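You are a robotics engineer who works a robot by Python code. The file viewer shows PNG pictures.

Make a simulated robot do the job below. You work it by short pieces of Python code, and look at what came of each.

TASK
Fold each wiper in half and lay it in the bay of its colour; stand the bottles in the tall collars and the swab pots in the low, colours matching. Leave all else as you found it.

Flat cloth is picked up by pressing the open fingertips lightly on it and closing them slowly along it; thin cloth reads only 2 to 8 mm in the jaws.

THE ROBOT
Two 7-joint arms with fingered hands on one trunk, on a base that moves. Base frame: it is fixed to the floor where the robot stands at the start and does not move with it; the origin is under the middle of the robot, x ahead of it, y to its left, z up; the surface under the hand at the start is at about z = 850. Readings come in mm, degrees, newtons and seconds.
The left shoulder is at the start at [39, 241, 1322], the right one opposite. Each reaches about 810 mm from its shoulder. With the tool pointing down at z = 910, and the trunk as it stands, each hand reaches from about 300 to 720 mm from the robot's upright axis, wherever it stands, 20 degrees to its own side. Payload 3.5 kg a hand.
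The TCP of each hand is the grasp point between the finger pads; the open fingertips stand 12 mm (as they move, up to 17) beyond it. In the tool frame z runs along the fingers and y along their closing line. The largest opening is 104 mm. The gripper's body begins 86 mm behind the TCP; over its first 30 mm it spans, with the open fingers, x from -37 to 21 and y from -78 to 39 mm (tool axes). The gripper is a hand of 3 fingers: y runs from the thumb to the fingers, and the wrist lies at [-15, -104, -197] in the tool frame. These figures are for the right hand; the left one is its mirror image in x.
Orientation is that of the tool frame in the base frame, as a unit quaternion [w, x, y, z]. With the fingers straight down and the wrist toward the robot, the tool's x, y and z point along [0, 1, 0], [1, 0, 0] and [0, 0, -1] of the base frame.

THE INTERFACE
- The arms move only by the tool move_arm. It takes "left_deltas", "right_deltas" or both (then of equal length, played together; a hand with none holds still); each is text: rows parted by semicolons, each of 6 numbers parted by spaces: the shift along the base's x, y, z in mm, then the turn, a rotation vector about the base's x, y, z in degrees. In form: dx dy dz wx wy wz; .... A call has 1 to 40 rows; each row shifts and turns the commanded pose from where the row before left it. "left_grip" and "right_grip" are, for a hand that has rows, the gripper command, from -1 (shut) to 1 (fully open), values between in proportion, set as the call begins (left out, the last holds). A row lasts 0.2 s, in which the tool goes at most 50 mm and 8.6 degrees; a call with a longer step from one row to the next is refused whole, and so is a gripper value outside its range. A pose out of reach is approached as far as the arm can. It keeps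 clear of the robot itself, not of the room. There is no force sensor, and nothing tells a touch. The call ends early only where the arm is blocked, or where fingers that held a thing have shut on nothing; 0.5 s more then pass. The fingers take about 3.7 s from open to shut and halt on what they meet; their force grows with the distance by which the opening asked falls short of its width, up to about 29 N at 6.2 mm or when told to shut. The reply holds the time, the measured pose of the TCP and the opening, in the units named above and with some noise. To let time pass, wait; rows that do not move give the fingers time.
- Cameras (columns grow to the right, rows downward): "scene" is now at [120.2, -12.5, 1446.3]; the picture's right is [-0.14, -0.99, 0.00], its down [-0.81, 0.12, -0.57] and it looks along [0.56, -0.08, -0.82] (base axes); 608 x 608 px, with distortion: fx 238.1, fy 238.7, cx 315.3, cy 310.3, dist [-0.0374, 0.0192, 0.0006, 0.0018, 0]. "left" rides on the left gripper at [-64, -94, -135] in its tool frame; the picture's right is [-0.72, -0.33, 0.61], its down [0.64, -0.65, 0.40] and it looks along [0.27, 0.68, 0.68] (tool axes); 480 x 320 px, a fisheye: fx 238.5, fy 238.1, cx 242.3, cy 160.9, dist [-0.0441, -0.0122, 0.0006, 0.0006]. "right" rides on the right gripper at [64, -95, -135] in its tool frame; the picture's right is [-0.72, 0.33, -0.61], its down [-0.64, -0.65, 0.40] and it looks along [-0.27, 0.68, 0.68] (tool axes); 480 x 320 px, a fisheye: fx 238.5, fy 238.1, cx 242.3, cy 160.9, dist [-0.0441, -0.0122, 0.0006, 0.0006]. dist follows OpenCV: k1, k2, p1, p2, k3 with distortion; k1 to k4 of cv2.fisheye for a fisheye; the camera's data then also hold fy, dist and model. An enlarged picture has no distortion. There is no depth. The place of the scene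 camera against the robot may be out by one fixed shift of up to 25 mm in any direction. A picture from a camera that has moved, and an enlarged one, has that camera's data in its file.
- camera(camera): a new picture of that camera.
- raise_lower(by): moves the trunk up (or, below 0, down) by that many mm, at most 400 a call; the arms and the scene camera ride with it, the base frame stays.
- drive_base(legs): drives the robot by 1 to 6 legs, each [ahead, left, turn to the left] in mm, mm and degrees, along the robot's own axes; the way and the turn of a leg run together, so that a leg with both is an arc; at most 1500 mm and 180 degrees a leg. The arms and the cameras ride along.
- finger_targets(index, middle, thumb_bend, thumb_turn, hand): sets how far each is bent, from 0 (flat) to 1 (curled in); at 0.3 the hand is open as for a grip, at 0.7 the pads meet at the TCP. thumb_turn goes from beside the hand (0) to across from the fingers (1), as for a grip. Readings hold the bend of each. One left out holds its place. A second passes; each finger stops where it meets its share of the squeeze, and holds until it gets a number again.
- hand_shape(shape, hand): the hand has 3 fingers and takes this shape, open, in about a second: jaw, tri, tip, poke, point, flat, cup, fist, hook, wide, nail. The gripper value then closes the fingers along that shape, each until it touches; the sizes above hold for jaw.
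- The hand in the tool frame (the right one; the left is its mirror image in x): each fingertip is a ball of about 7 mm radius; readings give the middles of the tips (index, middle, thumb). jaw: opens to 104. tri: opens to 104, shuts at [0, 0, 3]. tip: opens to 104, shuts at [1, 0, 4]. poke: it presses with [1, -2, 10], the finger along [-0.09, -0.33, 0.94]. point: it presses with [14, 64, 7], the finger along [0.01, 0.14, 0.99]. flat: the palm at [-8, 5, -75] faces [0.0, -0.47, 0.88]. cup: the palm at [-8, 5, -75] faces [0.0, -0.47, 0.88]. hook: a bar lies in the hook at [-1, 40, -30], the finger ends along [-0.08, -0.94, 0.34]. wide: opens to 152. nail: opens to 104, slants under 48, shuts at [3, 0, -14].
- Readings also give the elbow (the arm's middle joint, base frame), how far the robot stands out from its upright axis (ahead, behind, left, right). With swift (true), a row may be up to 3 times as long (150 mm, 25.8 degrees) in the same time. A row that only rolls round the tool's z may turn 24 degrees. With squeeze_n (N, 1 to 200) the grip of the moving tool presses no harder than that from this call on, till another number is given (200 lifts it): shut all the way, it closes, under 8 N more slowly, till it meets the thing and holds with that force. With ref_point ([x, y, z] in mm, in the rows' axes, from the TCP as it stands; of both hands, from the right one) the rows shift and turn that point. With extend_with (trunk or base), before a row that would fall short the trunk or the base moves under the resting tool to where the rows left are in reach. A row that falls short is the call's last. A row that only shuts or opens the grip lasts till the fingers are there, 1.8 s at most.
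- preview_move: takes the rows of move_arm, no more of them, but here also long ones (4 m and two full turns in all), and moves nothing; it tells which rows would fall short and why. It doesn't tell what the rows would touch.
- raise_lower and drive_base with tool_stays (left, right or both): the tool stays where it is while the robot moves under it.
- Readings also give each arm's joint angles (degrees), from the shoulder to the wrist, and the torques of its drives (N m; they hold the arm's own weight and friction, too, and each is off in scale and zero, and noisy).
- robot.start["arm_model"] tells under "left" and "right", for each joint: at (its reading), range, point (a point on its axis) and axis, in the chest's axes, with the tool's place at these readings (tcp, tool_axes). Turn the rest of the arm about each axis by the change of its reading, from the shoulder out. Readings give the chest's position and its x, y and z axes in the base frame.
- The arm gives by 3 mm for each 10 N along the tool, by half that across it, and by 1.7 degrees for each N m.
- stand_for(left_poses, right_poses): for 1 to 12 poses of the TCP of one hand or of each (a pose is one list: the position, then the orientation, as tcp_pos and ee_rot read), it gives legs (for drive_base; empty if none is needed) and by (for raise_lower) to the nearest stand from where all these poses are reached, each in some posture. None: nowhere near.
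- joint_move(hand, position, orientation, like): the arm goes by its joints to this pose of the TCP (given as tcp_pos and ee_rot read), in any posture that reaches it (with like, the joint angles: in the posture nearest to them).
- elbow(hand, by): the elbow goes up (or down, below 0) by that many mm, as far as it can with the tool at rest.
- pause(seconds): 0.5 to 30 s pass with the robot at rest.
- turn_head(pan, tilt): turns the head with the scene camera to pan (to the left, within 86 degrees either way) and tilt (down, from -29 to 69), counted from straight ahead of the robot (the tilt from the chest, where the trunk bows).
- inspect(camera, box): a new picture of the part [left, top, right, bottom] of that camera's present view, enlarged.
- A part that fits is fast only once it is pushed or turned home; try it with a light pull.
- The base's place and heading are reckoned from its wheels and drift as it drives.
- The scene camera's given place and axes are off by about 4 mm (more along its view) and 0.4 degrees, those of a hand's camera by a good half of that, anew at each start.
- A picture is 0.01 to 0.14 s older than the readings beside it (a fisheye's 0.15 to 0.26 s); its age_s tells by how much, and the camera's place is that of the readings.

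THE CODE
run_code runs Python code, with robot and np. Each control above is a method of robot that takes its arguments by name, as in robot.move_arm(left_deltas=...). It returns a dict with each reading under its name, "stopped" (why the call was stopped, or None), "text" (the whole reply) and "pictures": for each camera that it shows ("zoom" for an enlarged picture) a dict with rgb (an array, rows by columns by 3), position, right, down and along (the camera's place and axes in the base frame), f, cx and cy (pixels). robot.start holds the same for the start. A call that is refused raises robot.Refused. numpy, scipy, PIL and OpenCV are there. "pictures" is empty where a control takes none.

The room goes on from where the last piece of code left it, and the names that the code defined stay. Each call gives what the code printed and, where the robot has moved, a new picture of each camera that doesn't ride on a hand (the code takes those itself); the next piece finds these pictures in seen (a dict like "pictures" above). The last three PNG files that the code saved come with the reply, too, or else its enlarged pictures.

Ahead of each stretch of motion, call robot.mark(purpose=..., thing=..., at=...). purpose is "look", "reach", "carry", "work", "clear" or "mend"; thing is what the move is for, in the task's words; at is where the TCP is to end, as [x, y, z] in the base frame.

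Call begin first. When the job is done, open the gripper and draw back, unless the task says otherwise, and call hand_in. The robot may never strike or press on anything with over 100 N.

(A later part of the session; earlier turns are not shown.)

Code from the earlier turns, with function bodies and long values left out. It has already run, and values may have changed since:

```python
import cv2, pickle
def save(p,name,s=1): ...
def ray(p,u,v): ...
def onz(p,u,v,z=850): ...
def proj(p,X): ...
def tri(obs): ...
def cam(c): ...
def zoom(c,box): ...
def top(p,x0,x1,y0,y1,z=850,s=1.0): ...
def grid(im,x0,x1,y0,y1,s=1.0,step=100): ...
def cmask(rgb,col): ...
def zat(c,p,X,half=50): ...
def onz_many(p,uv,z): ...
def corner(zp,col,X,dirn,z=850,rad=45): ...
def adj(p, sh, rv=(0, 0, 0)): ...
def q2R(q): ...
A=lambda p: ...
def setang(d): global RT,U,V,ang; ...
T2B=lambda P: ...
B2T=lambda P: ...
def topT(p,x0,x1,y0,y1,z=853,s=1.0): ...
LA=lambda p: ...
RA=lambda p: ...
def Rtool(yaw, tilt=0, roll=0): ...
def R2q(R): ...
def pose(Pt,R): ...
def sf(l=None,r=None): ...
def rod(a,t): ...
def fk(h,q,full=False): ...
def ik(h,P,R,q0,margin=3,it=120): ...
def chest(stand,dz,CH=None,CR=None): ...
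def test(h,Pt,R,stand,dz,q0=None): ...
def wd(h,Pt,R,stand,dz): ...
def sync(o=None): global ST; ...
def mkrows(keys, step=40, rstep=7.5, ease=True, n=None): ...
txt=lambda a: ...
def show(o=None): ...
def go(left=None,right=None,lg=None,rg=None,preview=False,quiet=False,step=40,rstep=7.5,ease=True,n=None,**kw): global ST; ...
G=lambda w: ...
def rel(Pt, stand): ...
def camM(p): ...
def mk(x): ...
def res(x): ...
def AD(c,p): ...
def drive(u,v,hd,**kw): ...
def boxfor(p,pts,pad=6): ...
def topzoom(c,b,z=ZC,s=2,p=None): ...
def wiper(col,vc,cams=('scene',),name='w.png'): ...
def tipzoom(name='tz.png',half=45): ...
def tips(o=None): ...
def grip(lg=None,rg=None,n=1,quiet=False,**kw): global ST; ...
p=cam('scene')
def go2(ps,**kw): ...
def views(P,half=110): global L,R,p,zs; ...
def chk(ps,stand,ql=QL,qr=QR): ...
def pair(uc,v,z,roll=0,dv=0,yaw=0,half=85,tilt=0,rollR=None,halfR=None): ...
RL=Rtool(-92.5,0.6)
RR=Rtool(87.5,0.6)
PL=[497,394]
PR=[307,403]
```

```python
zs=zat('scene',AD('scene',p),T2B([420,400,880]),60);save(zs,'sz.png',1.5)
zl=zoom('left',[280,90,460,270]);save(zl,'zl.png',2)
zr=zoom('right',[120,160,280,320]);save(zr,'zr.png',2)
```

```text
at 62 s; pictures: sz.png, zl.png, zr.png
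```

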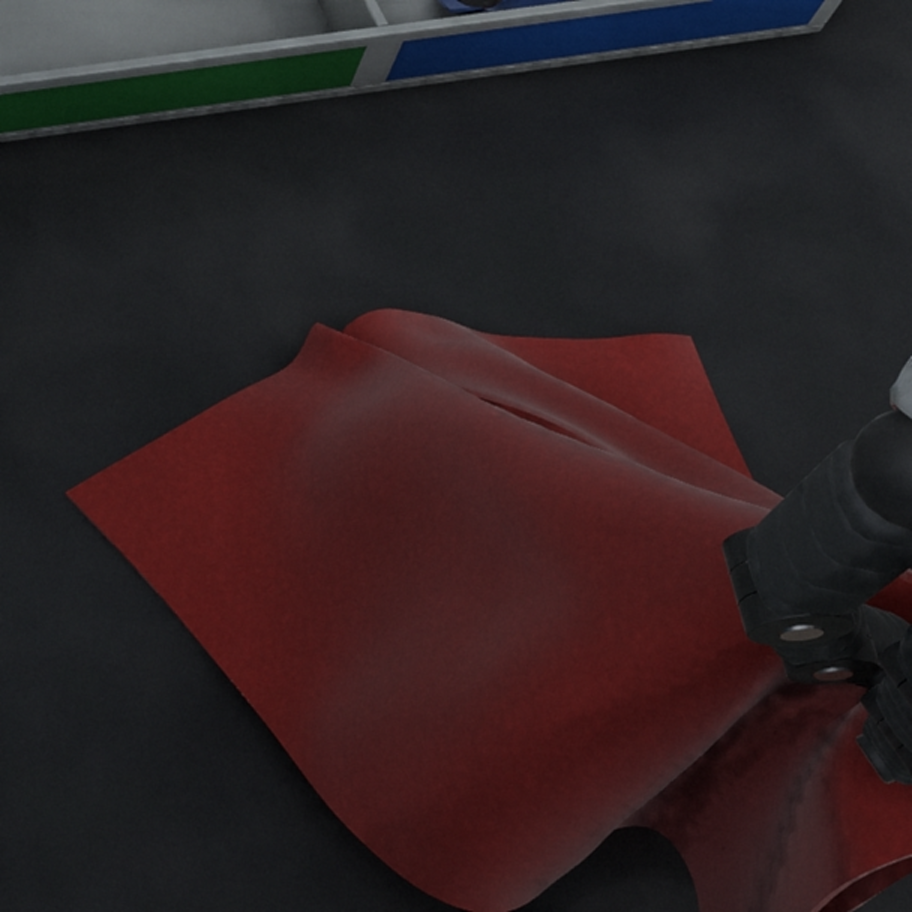

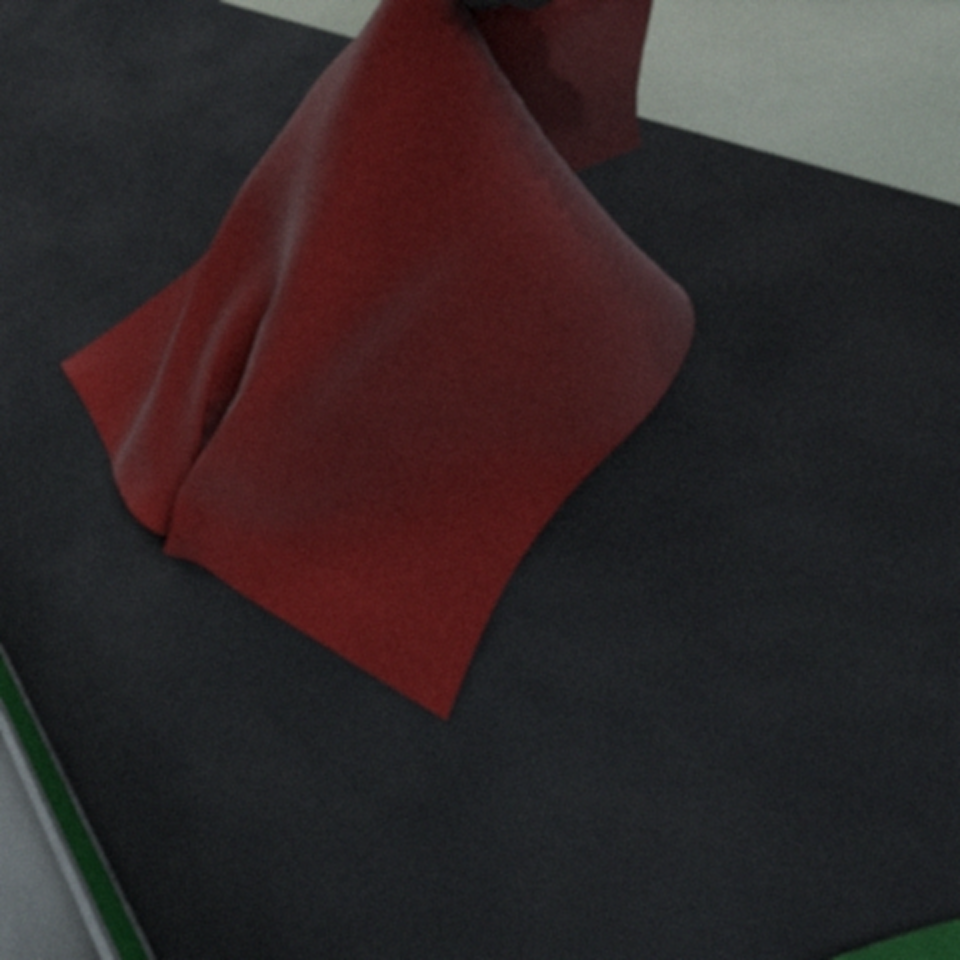

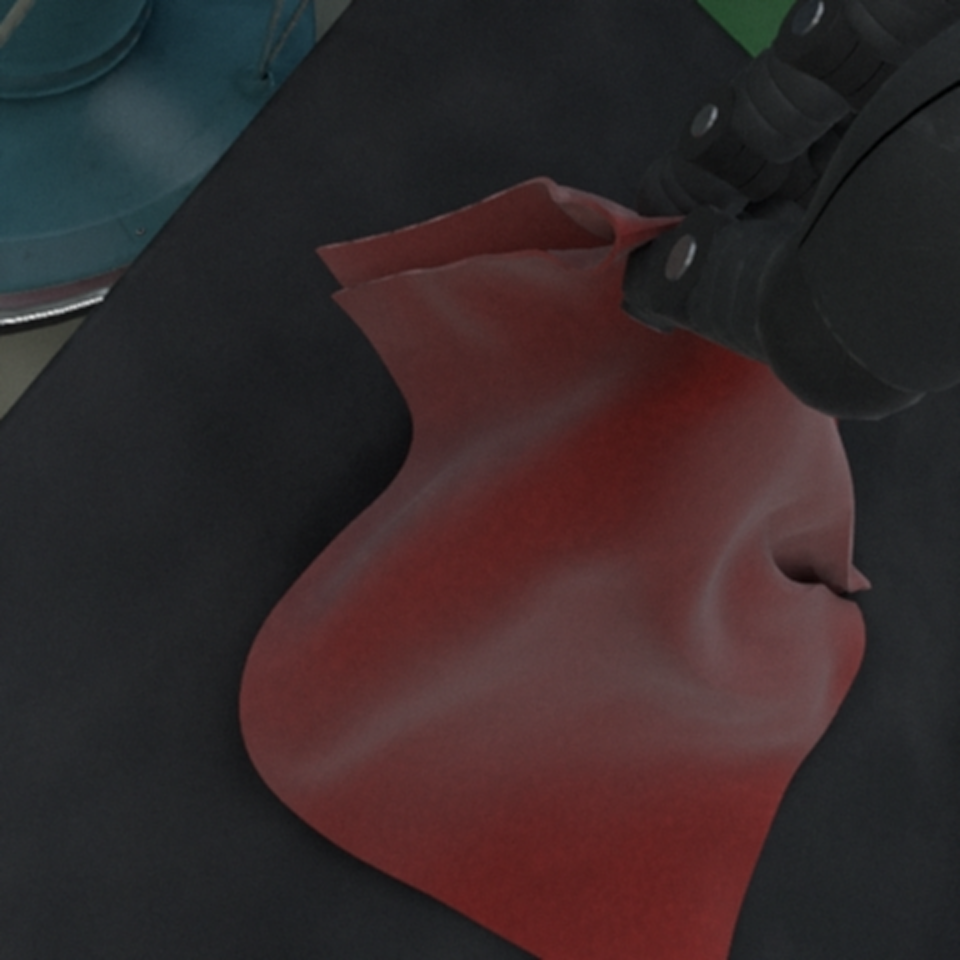

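```python
zS=AD('scene',zs);zL=AD('left',zl);zR=AD('right',zr)
for n,a,b_ in(('FL',(66,493),(447,719)),('FR',(691,336),(62,364)),('ridgeL end',(316,323),(164,552)),('ridgeR end',(385,309),(135,515)),('R foot',(480,333),(113,460)),('L foot',(290,368),(195,562)),('crev0',(480,398),(205,440)),('crev1',(600,447),(258,330))):
    X,e=tri([(zS,a[0]/1.5,a[1]/1.5),(zL,b_[0]/2,b_[1]/2)]);print(n,B2T(X).round(),np.round(e,1))
print(B2T(tri([(zS,316/1.5,323/1.5),(zR,871/2,588/2)])[0]).round())
```

```text
FL [440. 494. 851.] [1.5 1.5]
FR [456. 301. 856.] [0.7 0.7]
ridgeL end [475. 410. 863.] [1.5 1.5]
ridgeR end [474. 392. 867.] [0.4 0.4]
R foot [467. 361. 856.] [0.8 0.8]
L foot [469. 416. 848.] [2. 2.]
crev0 [432. 391. 887.] [2. 2.]
crev1 [397. 390. 923.] [1.8 1.8]
[480. 408. 855.]
at 62 s; pictures: none, as the robot has not moved
```

```python
robot.mark(purpose='mend',thing='red wiper',at=list(map(float,T2B([445,394,860]))))
RL=Rtool(-90,0.6);PL=[445,394]
o=go(left=[([470,395,945],RL),(PL+[905],RL)],right=[([298,401,977],RR),([288,401,962],RR)],lg=G(50),n=9,quiet=True)
o=go(left=[(PL+[868],RL),(PL+[860],RL)],step=12);tips()
views([420,400,880],70)
```

```text
t 66.2 stopped None base [-144.9, 650.4, 6.9] chest [-91.4, 660.2, 1183.1] out [480.0, 240.0, 300.0, 600.0]
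  left T [444.3 393.3 862.9] err [-0.7 -0.7  2.9] rerr 0.2 open 50.7 bend [0.51, 0.51, 0.51, 1.0] q [82.5, -7.5, -93.8, 71.4, 75.3, -45.9, 0.1] elb [ 432.  776. 1097.]
     tips [[-5.9, 31.8, 4.1], [10.9, 32.2, 3.1], [0.8, -33.2, 3.1]] tq [10.65, -1.36, 4.75, 0.98, -0.06, 0.06, 0.04]
  right T [288.1 401.  962.1] err [0.1 0.  0.1] rerr 0.1 open 0.0 bend [0.72, 0.74, 0.64, 1.0] q [98.6, 85.0, -95.8, 140.6, 113.7, -59.7, -50.2] elb [  84.  115. 1177.]
     tips [[6.6, -2.9, 1.3], [-10.9, -6.0, -0.1], [-0.6, -13.9, 2.9]] tq [4.94, -0.59, 5.49, 0.42, 0.48, 0.35, -0.02]
left [[438.3, 361.5, 859.2], [455.1, 361.0, 860.2], [445.2, 426.5, 859.4]] rot err tool [-0.11  0.13  0.17]
right [[281.4, 398.4, 960.8], [298.7, 394.5, 962.1], [288.1, 387.1, 959.1]] rot err tool [0.02 0.04 0.1 ]
at 66 s; pictures: scene, LR.png, sz.png
```

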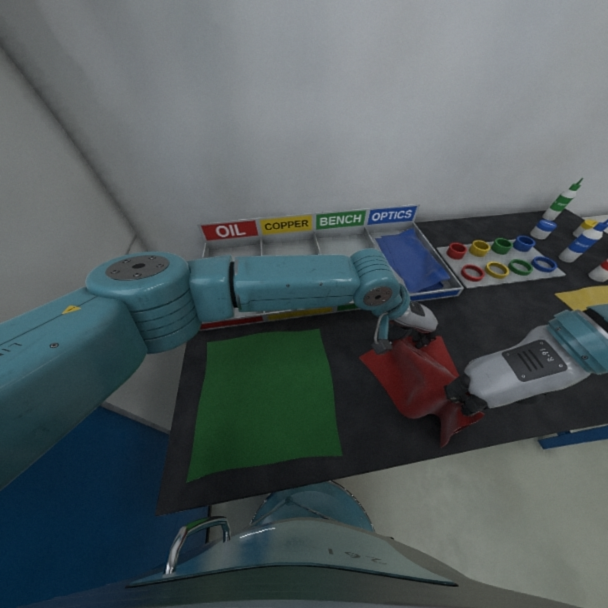

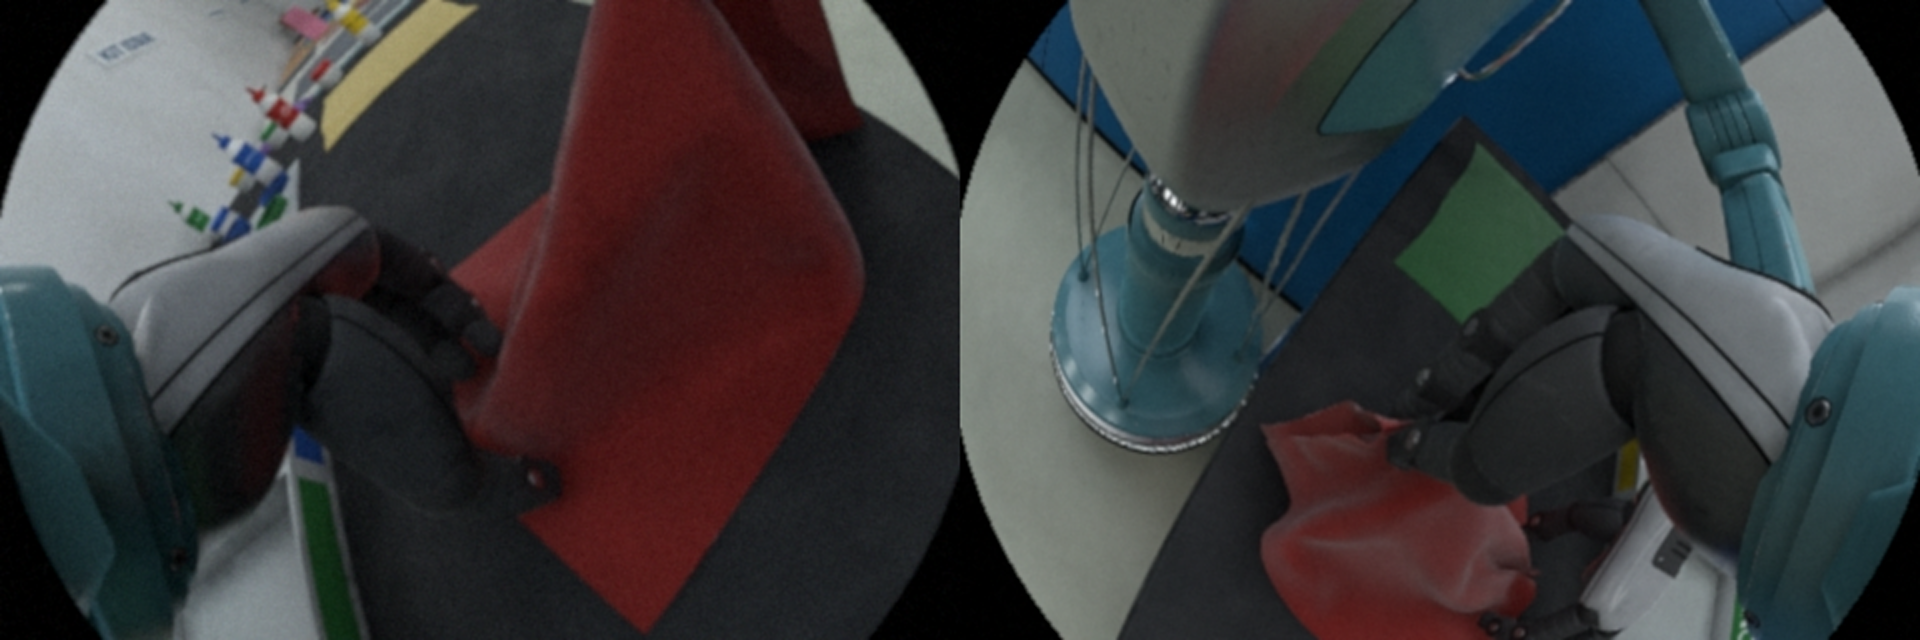

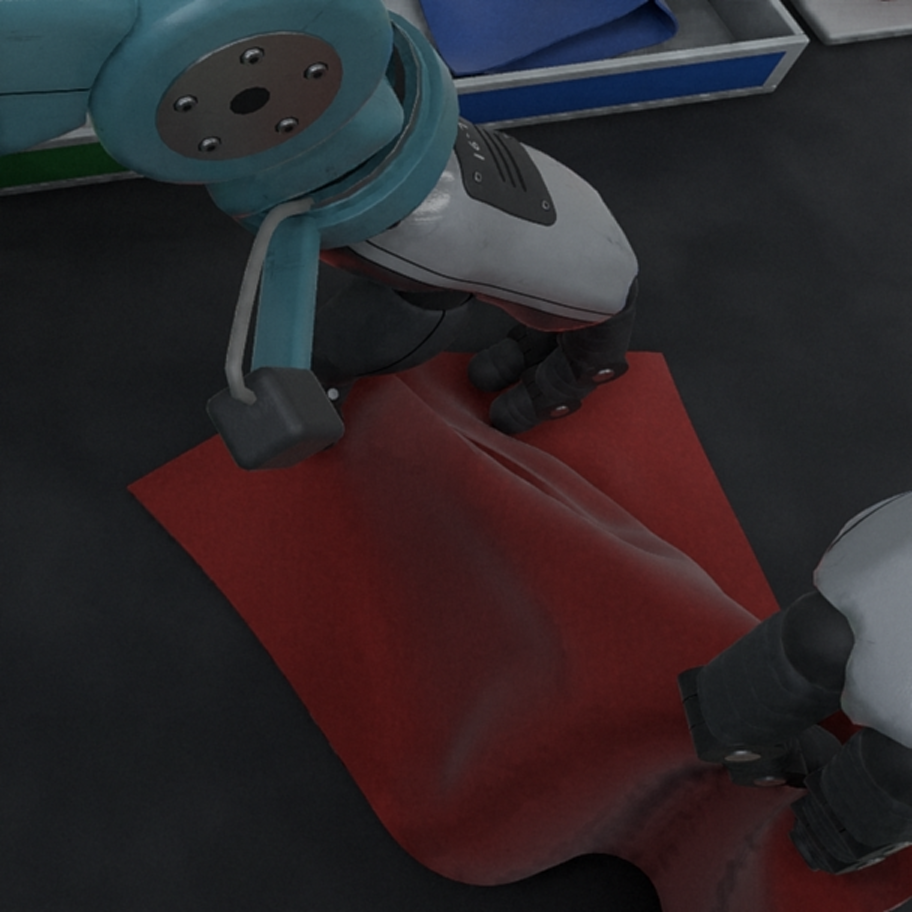

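```python
o=grip(lg=G(100),n=2);tips()
views([420,400,880],70)
save(zoom('left',[200,90,440,320]),'zl.png',2)
```

```text
t 68.1 stopped None base [-144.9, 650.3, 6.9] chest [-91.2, 660.1, 1183.0] out [480.0, 240.0, 300.0, 600.0]
  left T [444.6 393.5 861.8] err [-0.4 -0.5  1.8] rerr 0.2 open 96.2 bend [0.32, 0.3, 0.34, 0.97] q [82.4, -7.4, -93.9, 71.4, 75.3, -45.7, 0.1] elb [ 432.  776. 1097.]
     tips [[-6.2, 56.6, 2.8], [11.1, 60.0, 4.3], [0.3, -57.9, 2.2]] tq [11.06, -1.06, 5.49, 1.63, -0.15, 0.24, -0.01]
  right T [288.2 400.9 962. ] err [ 0.2 -0.1  0. ] rerr 0.1 open 0.0 bend [0.72, 0.74, 0.64, 1.0] q [98.6, 85.0, -95.7, 140.6, 113.7, -59.8, -50.2] elb [  84.  115. 1177.]
     tips [[6.6, -2.9, 1.3], [-10.9, -6.0, -0.1], [-0.6, -13.9, 2.9]] tq [5.23, -0.22, 5.56, 0.52, 0.53, 0.34, 0.01]
left [[438.2, 336.9, 859.7], [455.5, 333.5, 858.3], [445.0, 451.4, 858.9]] rot err tool [-0.11  0.13  0.17]
right [[281.4, 398.3, 960.7], [298.8, 394.4, 962.0], [288.1, 387.0, 959.0]] rot err tool [0.02 0.04 0.1 ]
at 68 s; pictures: scene, LR.png, sz.png, zl.png
```

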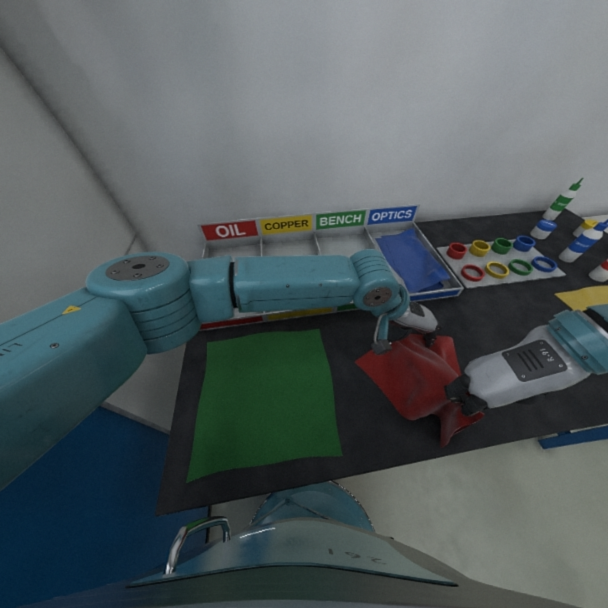

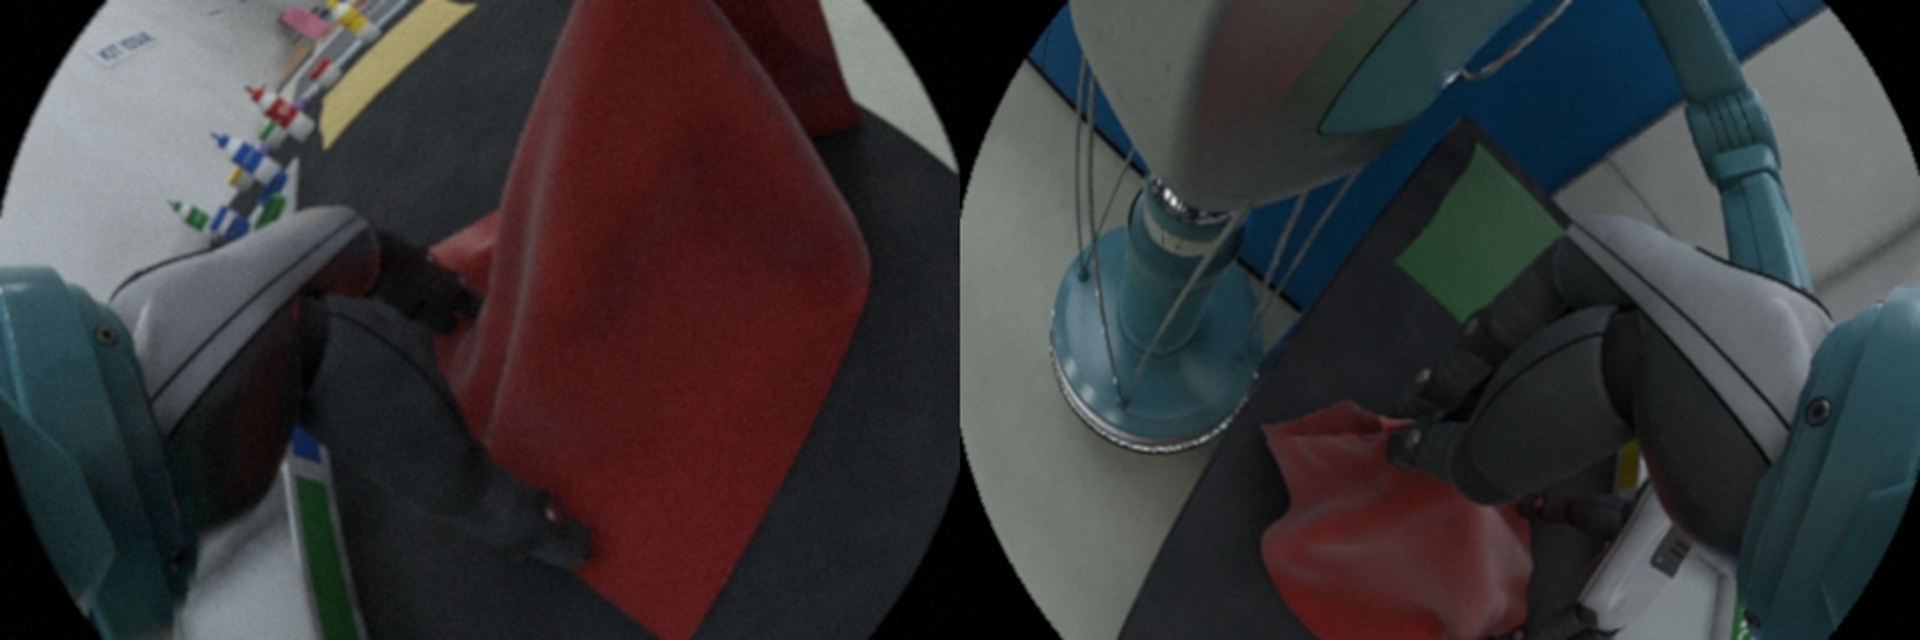

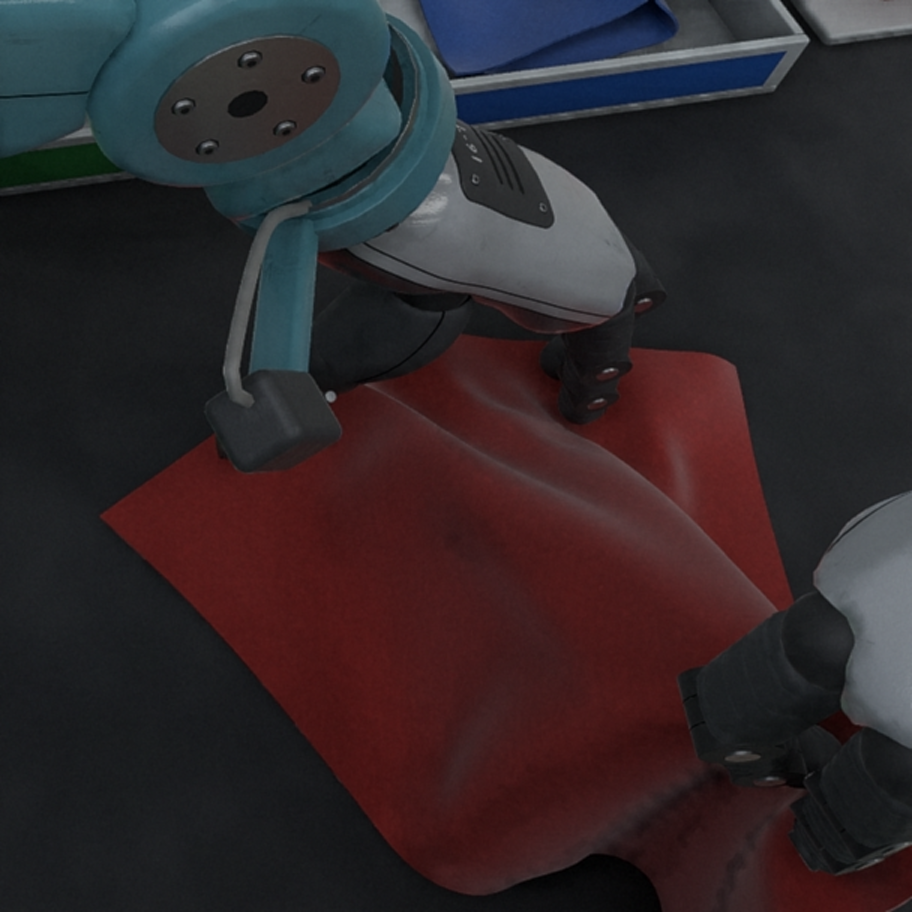

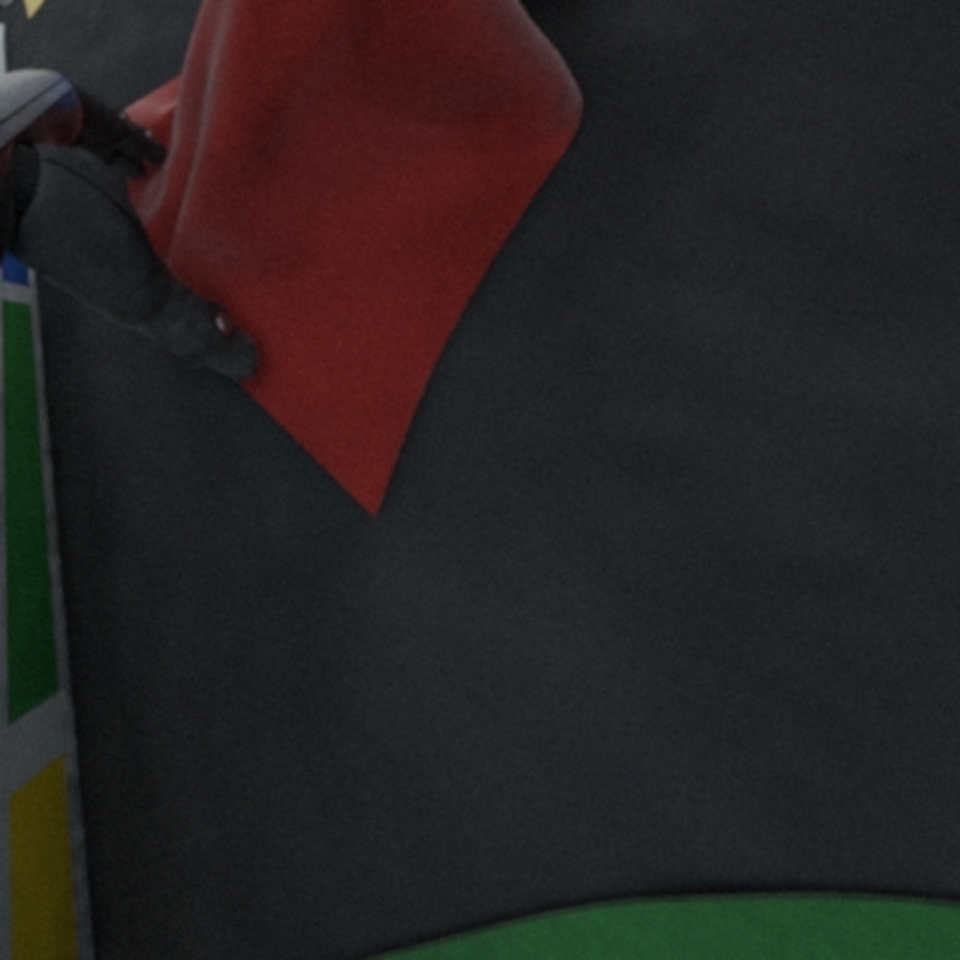

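```python
o=go(right=[([288,401,978],RR)],n=3,quiet=True)
views([420,400,880],70);a1=zs['rgb'].copy();r1=zoom('right',[170,200,290,320])['rgb']
save(np.hstack([a1,cv2.resize(r1,(608,608))]),'sz.png',1.3)
```

```text
at 71 s; pictures: scene, LR.png, sz.png
```

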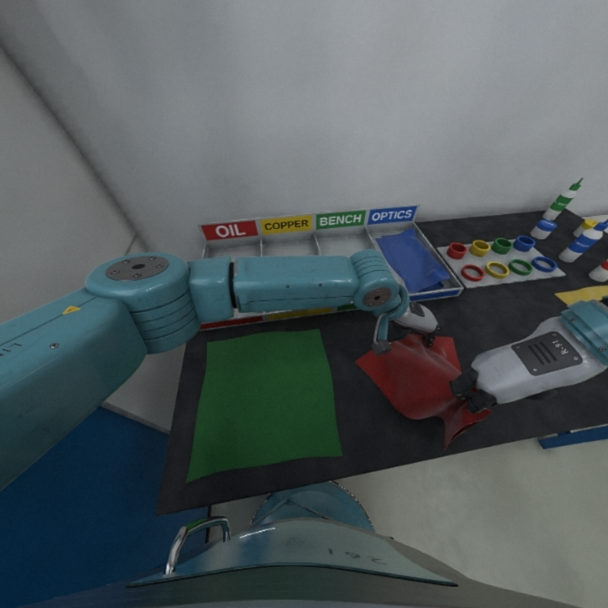

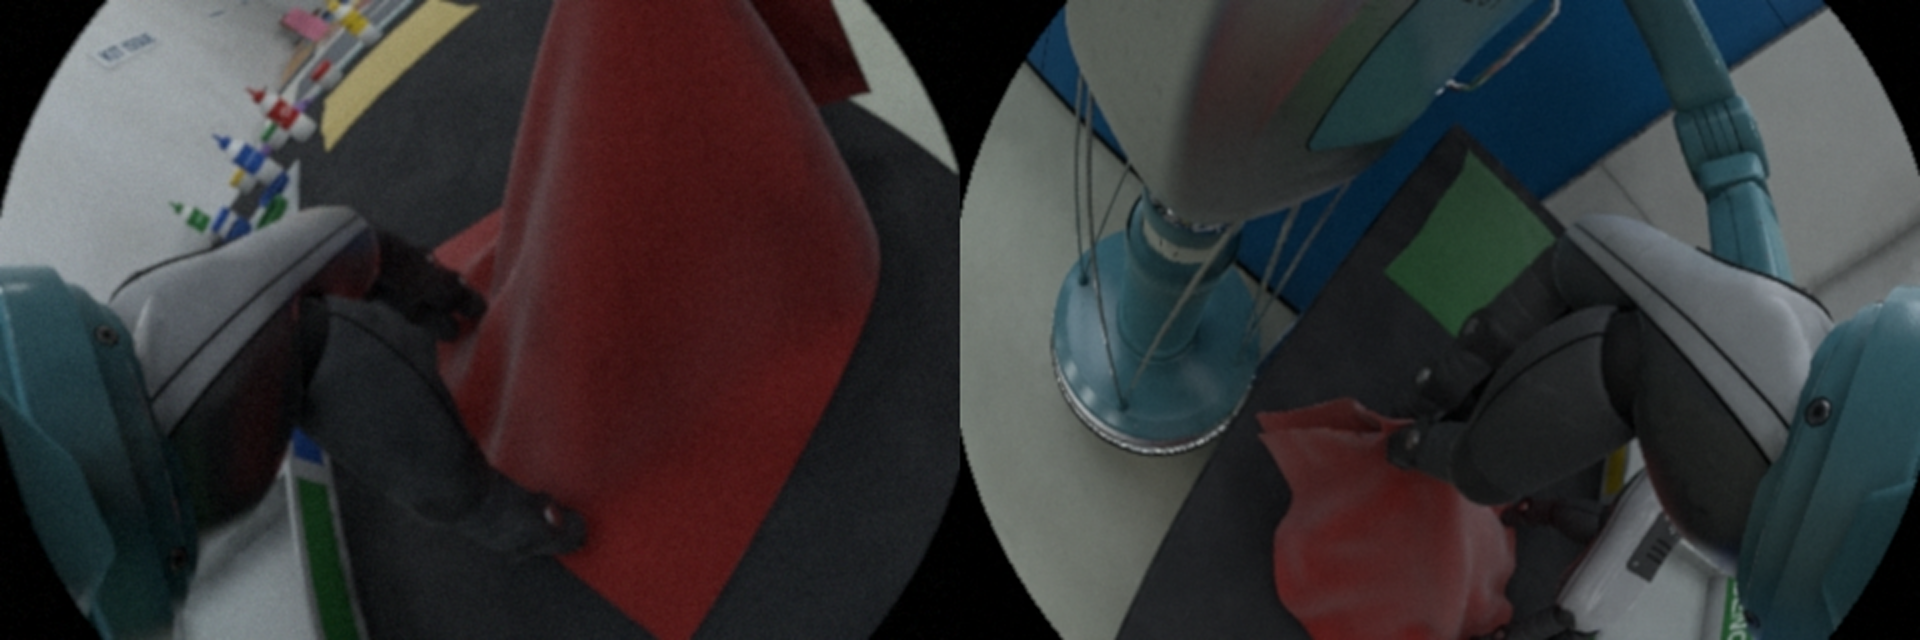

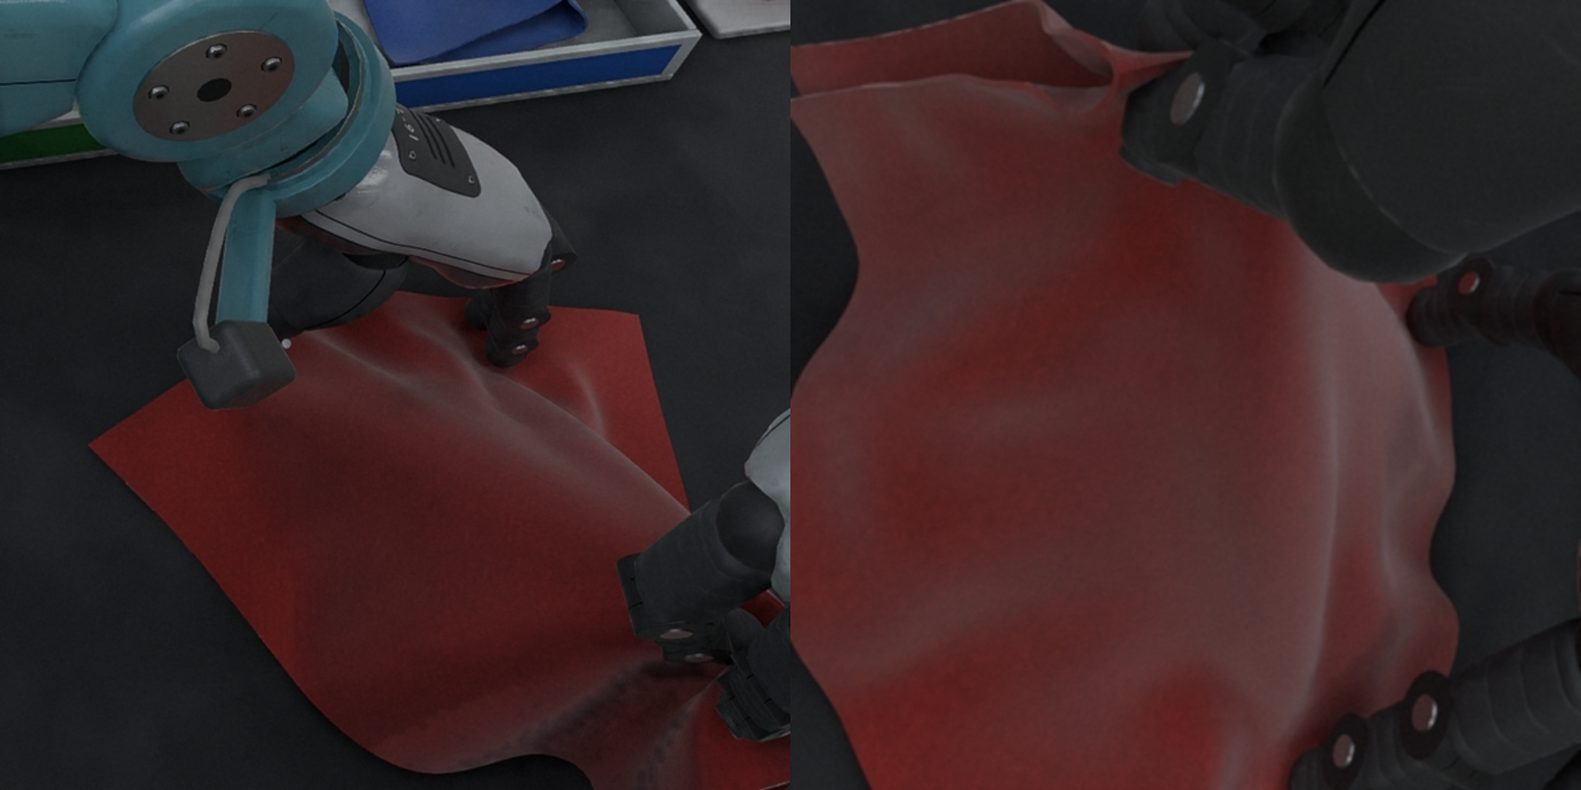

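```python
zS=AD('scene',zs)
for n,uv in dict(FL=(88,445),e1=(190,380),e2=(400,292),e3=(465,297),e4=(560,308),FR=(639,315)).items(): print(n,B2T(onz(zS,uv[0]/1.3,uv[1]/1.3,853)).round())
```

```text
FL [433. 506. 853.]
e1 [452. 461. 853.]
e2 [475. 365. 853.]
e3 [468. 341. 853.]
e4 [457. 306. 853.]
FR [448. 277. 853.]
at 71 s; pictures: none, as the robot has not moved
```

```python
PL=[446,392]
o=go(left=[(PL+[892],RL)],n=2,quiet=True)
o=go(left=[(PL+[890],RL)],right=[([289,401,972],RR)],n=8,lg=G(48),quiet=True)
o=go(left=[(PL+[868],RL),(PL+[860],RL)],step=12,quiet=True);tips()
o=grip(lg=-1,n=2);tips()
views([420,400,880],70);tipzoom(half=75)
```

```text
left [[439.6, 360.5, 859.8], [456.8, 359.4, 860.2], [445.7, 422.7, 859.5]] rot err tool [-0.11  0.13  0.17]
right [[281.8, 398.3, 970.8], [299.1, 394.4, 972.1], [288.5, 387.0, 969.1]] rot err tool [0.02 0.04 0.1 ]
t 79.2 stopped None base [-144.9, 650.3, 6.9] chest [-91.3, 659.9, 1183.0] out [480.0, 240.0, 300.0, 600.0]
  left T [445.4 390.7 862.4] err [-0.6 -1.3  2.4] rerr 0.4 open 3.0 bend [0.72, 0.72, 0.62, 1.0] q [81.8, -7.8, -92.9, 70.6, 74.9, -46.2, -0.7] elb [ 431.  774. 1094.]
     tips [[-5.1, 1.4, 2.1], [11.4, 0.3, 2.3], [-1.2, -13.3, 1.6]] tq [11.09, -1.02, 4.84, 1.33, -0.24, -0.23, -0.03]
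  right T [288.7 400.6 971.8] err [-0.3 -0.4 -0.2] rerr 0.1 open 0.0 bend [0.72, 0.74, 0.64, 1.0] q [99.4, 85.1, -94.1, 140.6, 115.3, -61.1, -49.5] elb [  84.  115. 1179.]
     tips [[6.6, -2.9, 1.3], [-10.9, -6.0, -0.1], [-0.6, -13.9, 2.9]] tq [5.04, -0.54, 5.48, 0.29, 0.56, 0.33, 0.01]
left [[440.3, 389.3, 860.3], [456.8, 390.3, 860.1], [444.2, 404.0, 860.6]] rot err tool [-0.34  0.09  0.17]
right [[282.0, 398.0, 970.5], [299.3, 394.1, 971.8], [288.7, 386.7, 968.8]] rot err tool [0.02 0.04 0.1 ]
at 80 s; pictures: scene, LR.png, sz.png, tz.png
```

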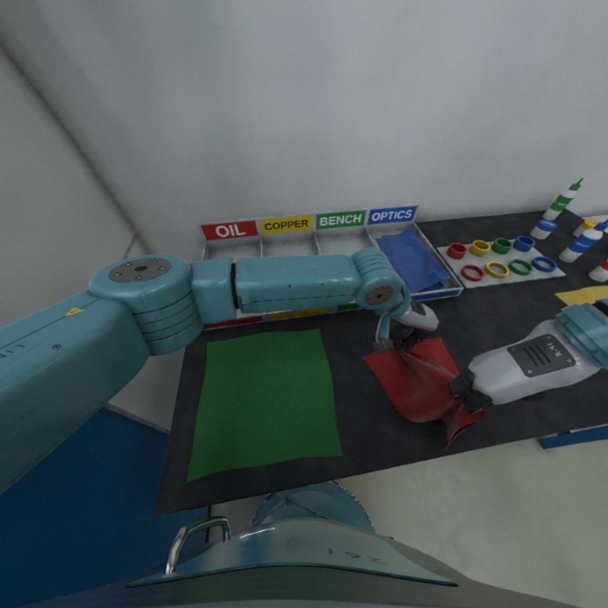

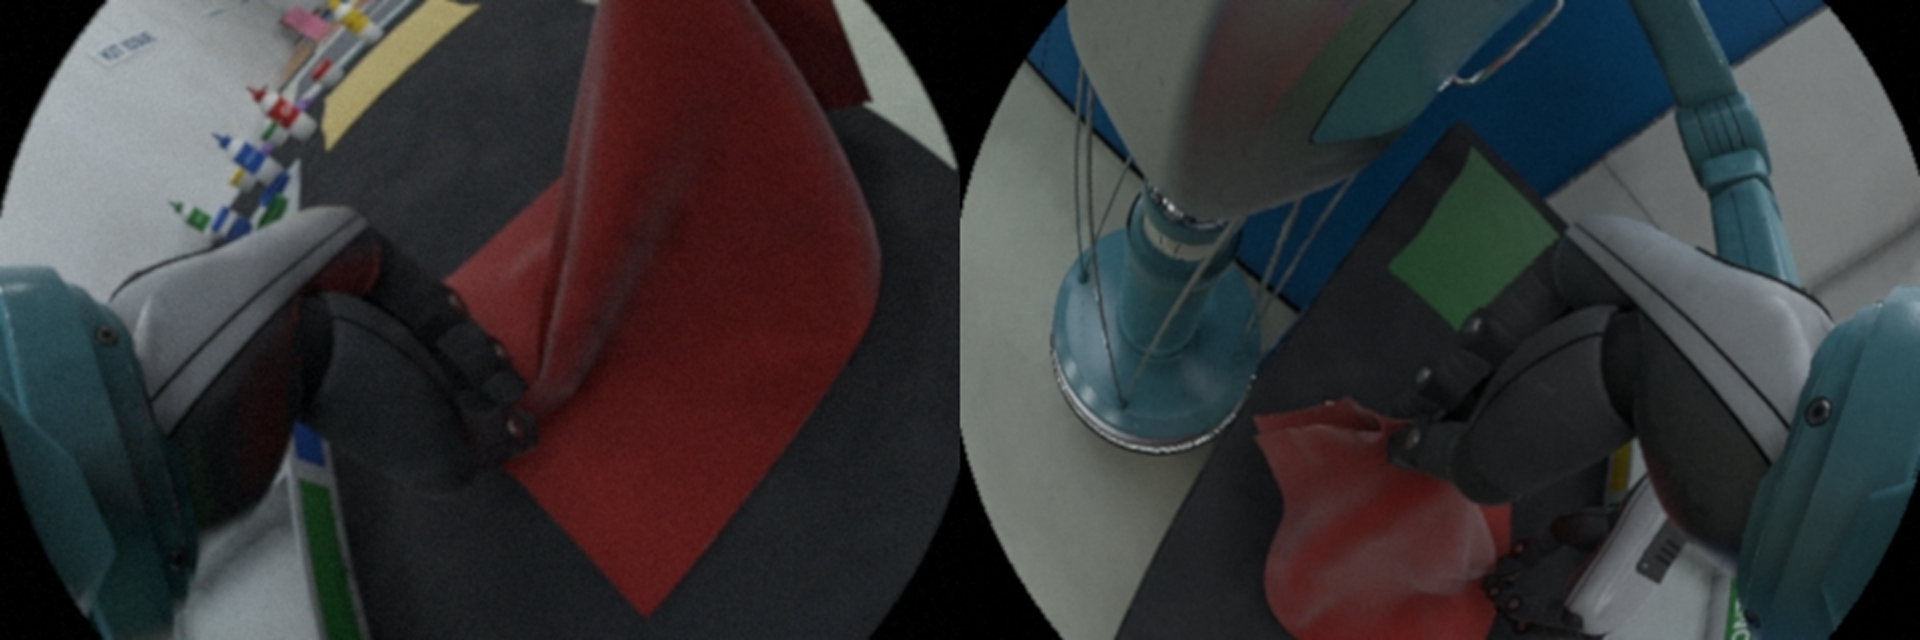

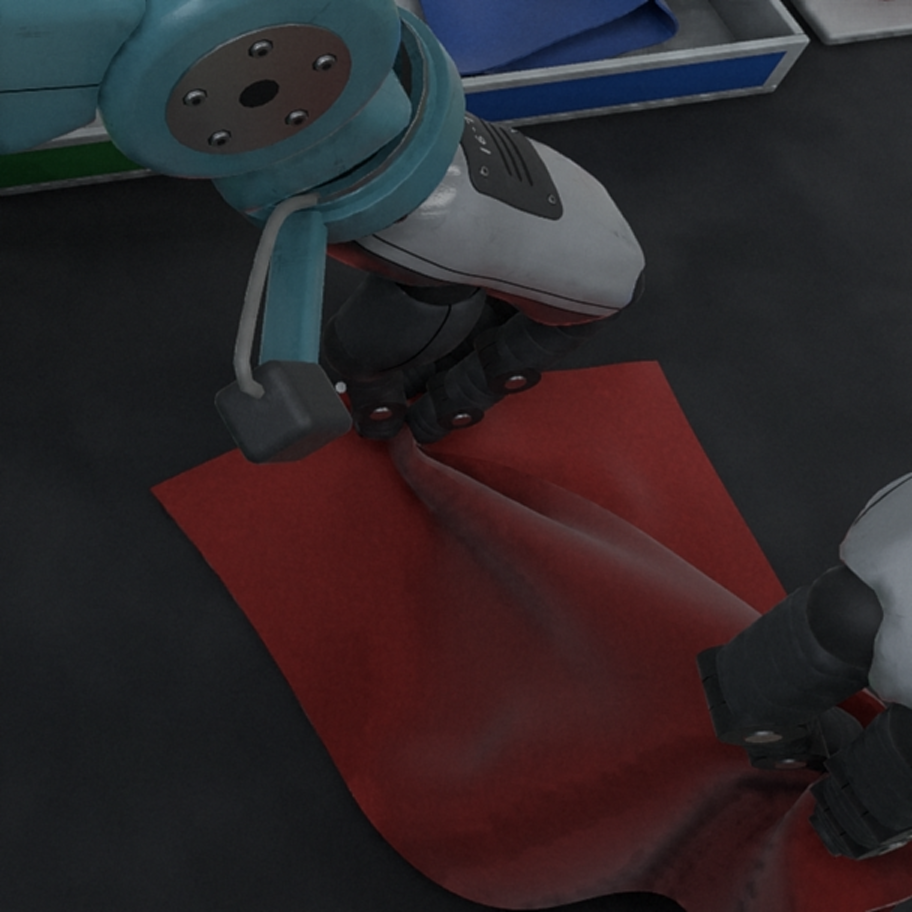

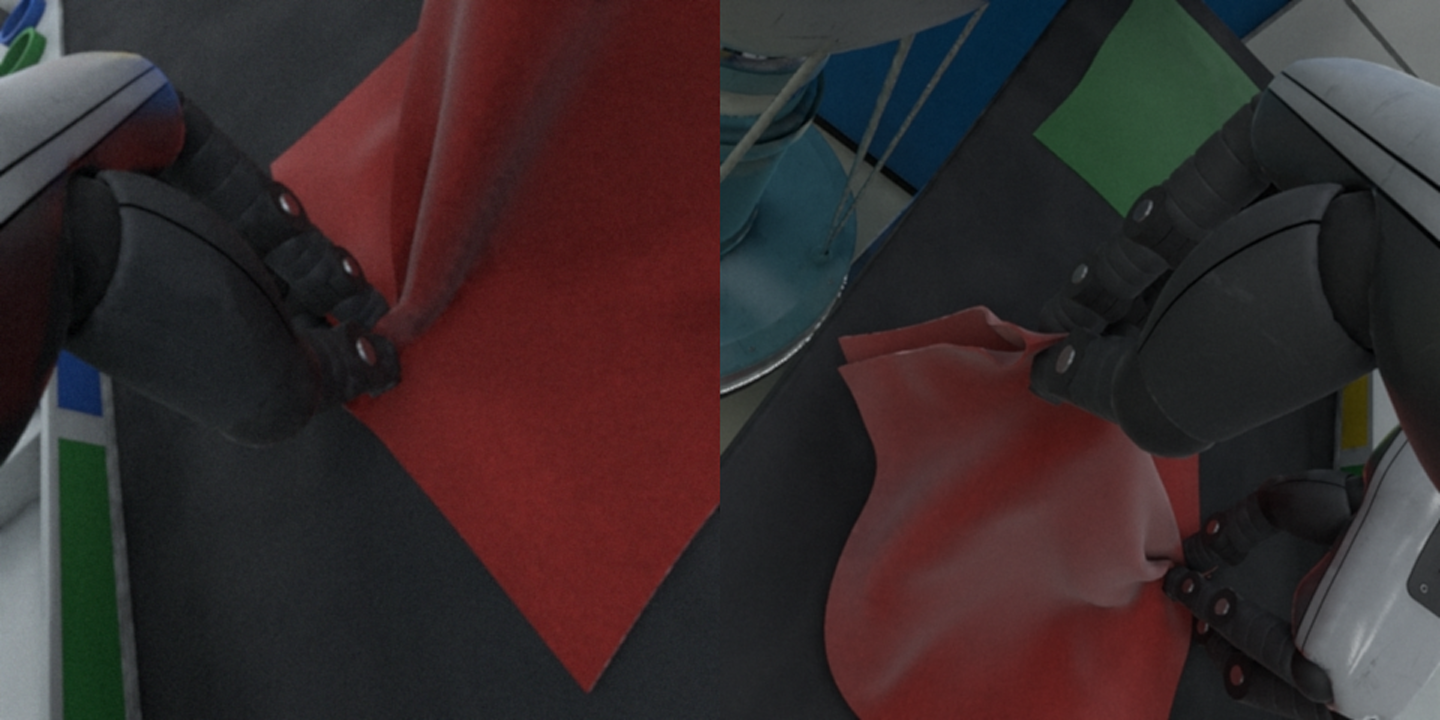

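```python
robot.mark(purpose='work',thing='red wiper',at=list(map(float,T2B([484,395,1000]))))
o=go(left=[([456,392,890],RL),([472,393,935],RL),([484,395,1000],RL)],right=[([289,401,972],RR),([291,401,980],RR),([298,401,1000],RR)],step=14)
views([400,400,920],110)
```

```text
t 82.8 stopped None base [-144.9, 650.4, 6.9] chest [-90.7, 660.0, 1182.1] out [520.0, 240.0, 300.0, 600.0]
  left T [ 483.2  394.7 1000.6] err [-0.8 -0.3  0.6] rerr 0.2 open 0.0 bend [0.71, 0.73, 0.64, 1.0] q [97.2, -7.1, -84.5, 68.1, 90.3, -57.2, -6.1] elb [ 446.  775. 1175.]
     tips [[-5.5, -0.9, 3.2], [11.2, -2.9, 2.8], [-1.2, -14.0, 3.1]] tq [13.61, 1.31, 6.66, 1.13, -0.05, 0.36, 0.07]
  right T [ 298.4  400.4 1000. ] err [ 0.4 -0.6  0. ] rerr 0.1 open 0.0 bend [0.72, 0.74, 0.64, 1.0] q [102.6, 83.3, -90.1, 138.8, 120.0, -65.0, -47.4] elb [  93.  115. 1184.]
     tips [[6.6, -2.9, 1.3], [-10.9, -6.0, -0.1], [-0.6, -13.9, 2.9]] tq [5.85, -1.06, 5.84, -0.31, 0.57, 0.32, -0.05]
at 84 s; pictures: scene, LR.png, sz.png
```

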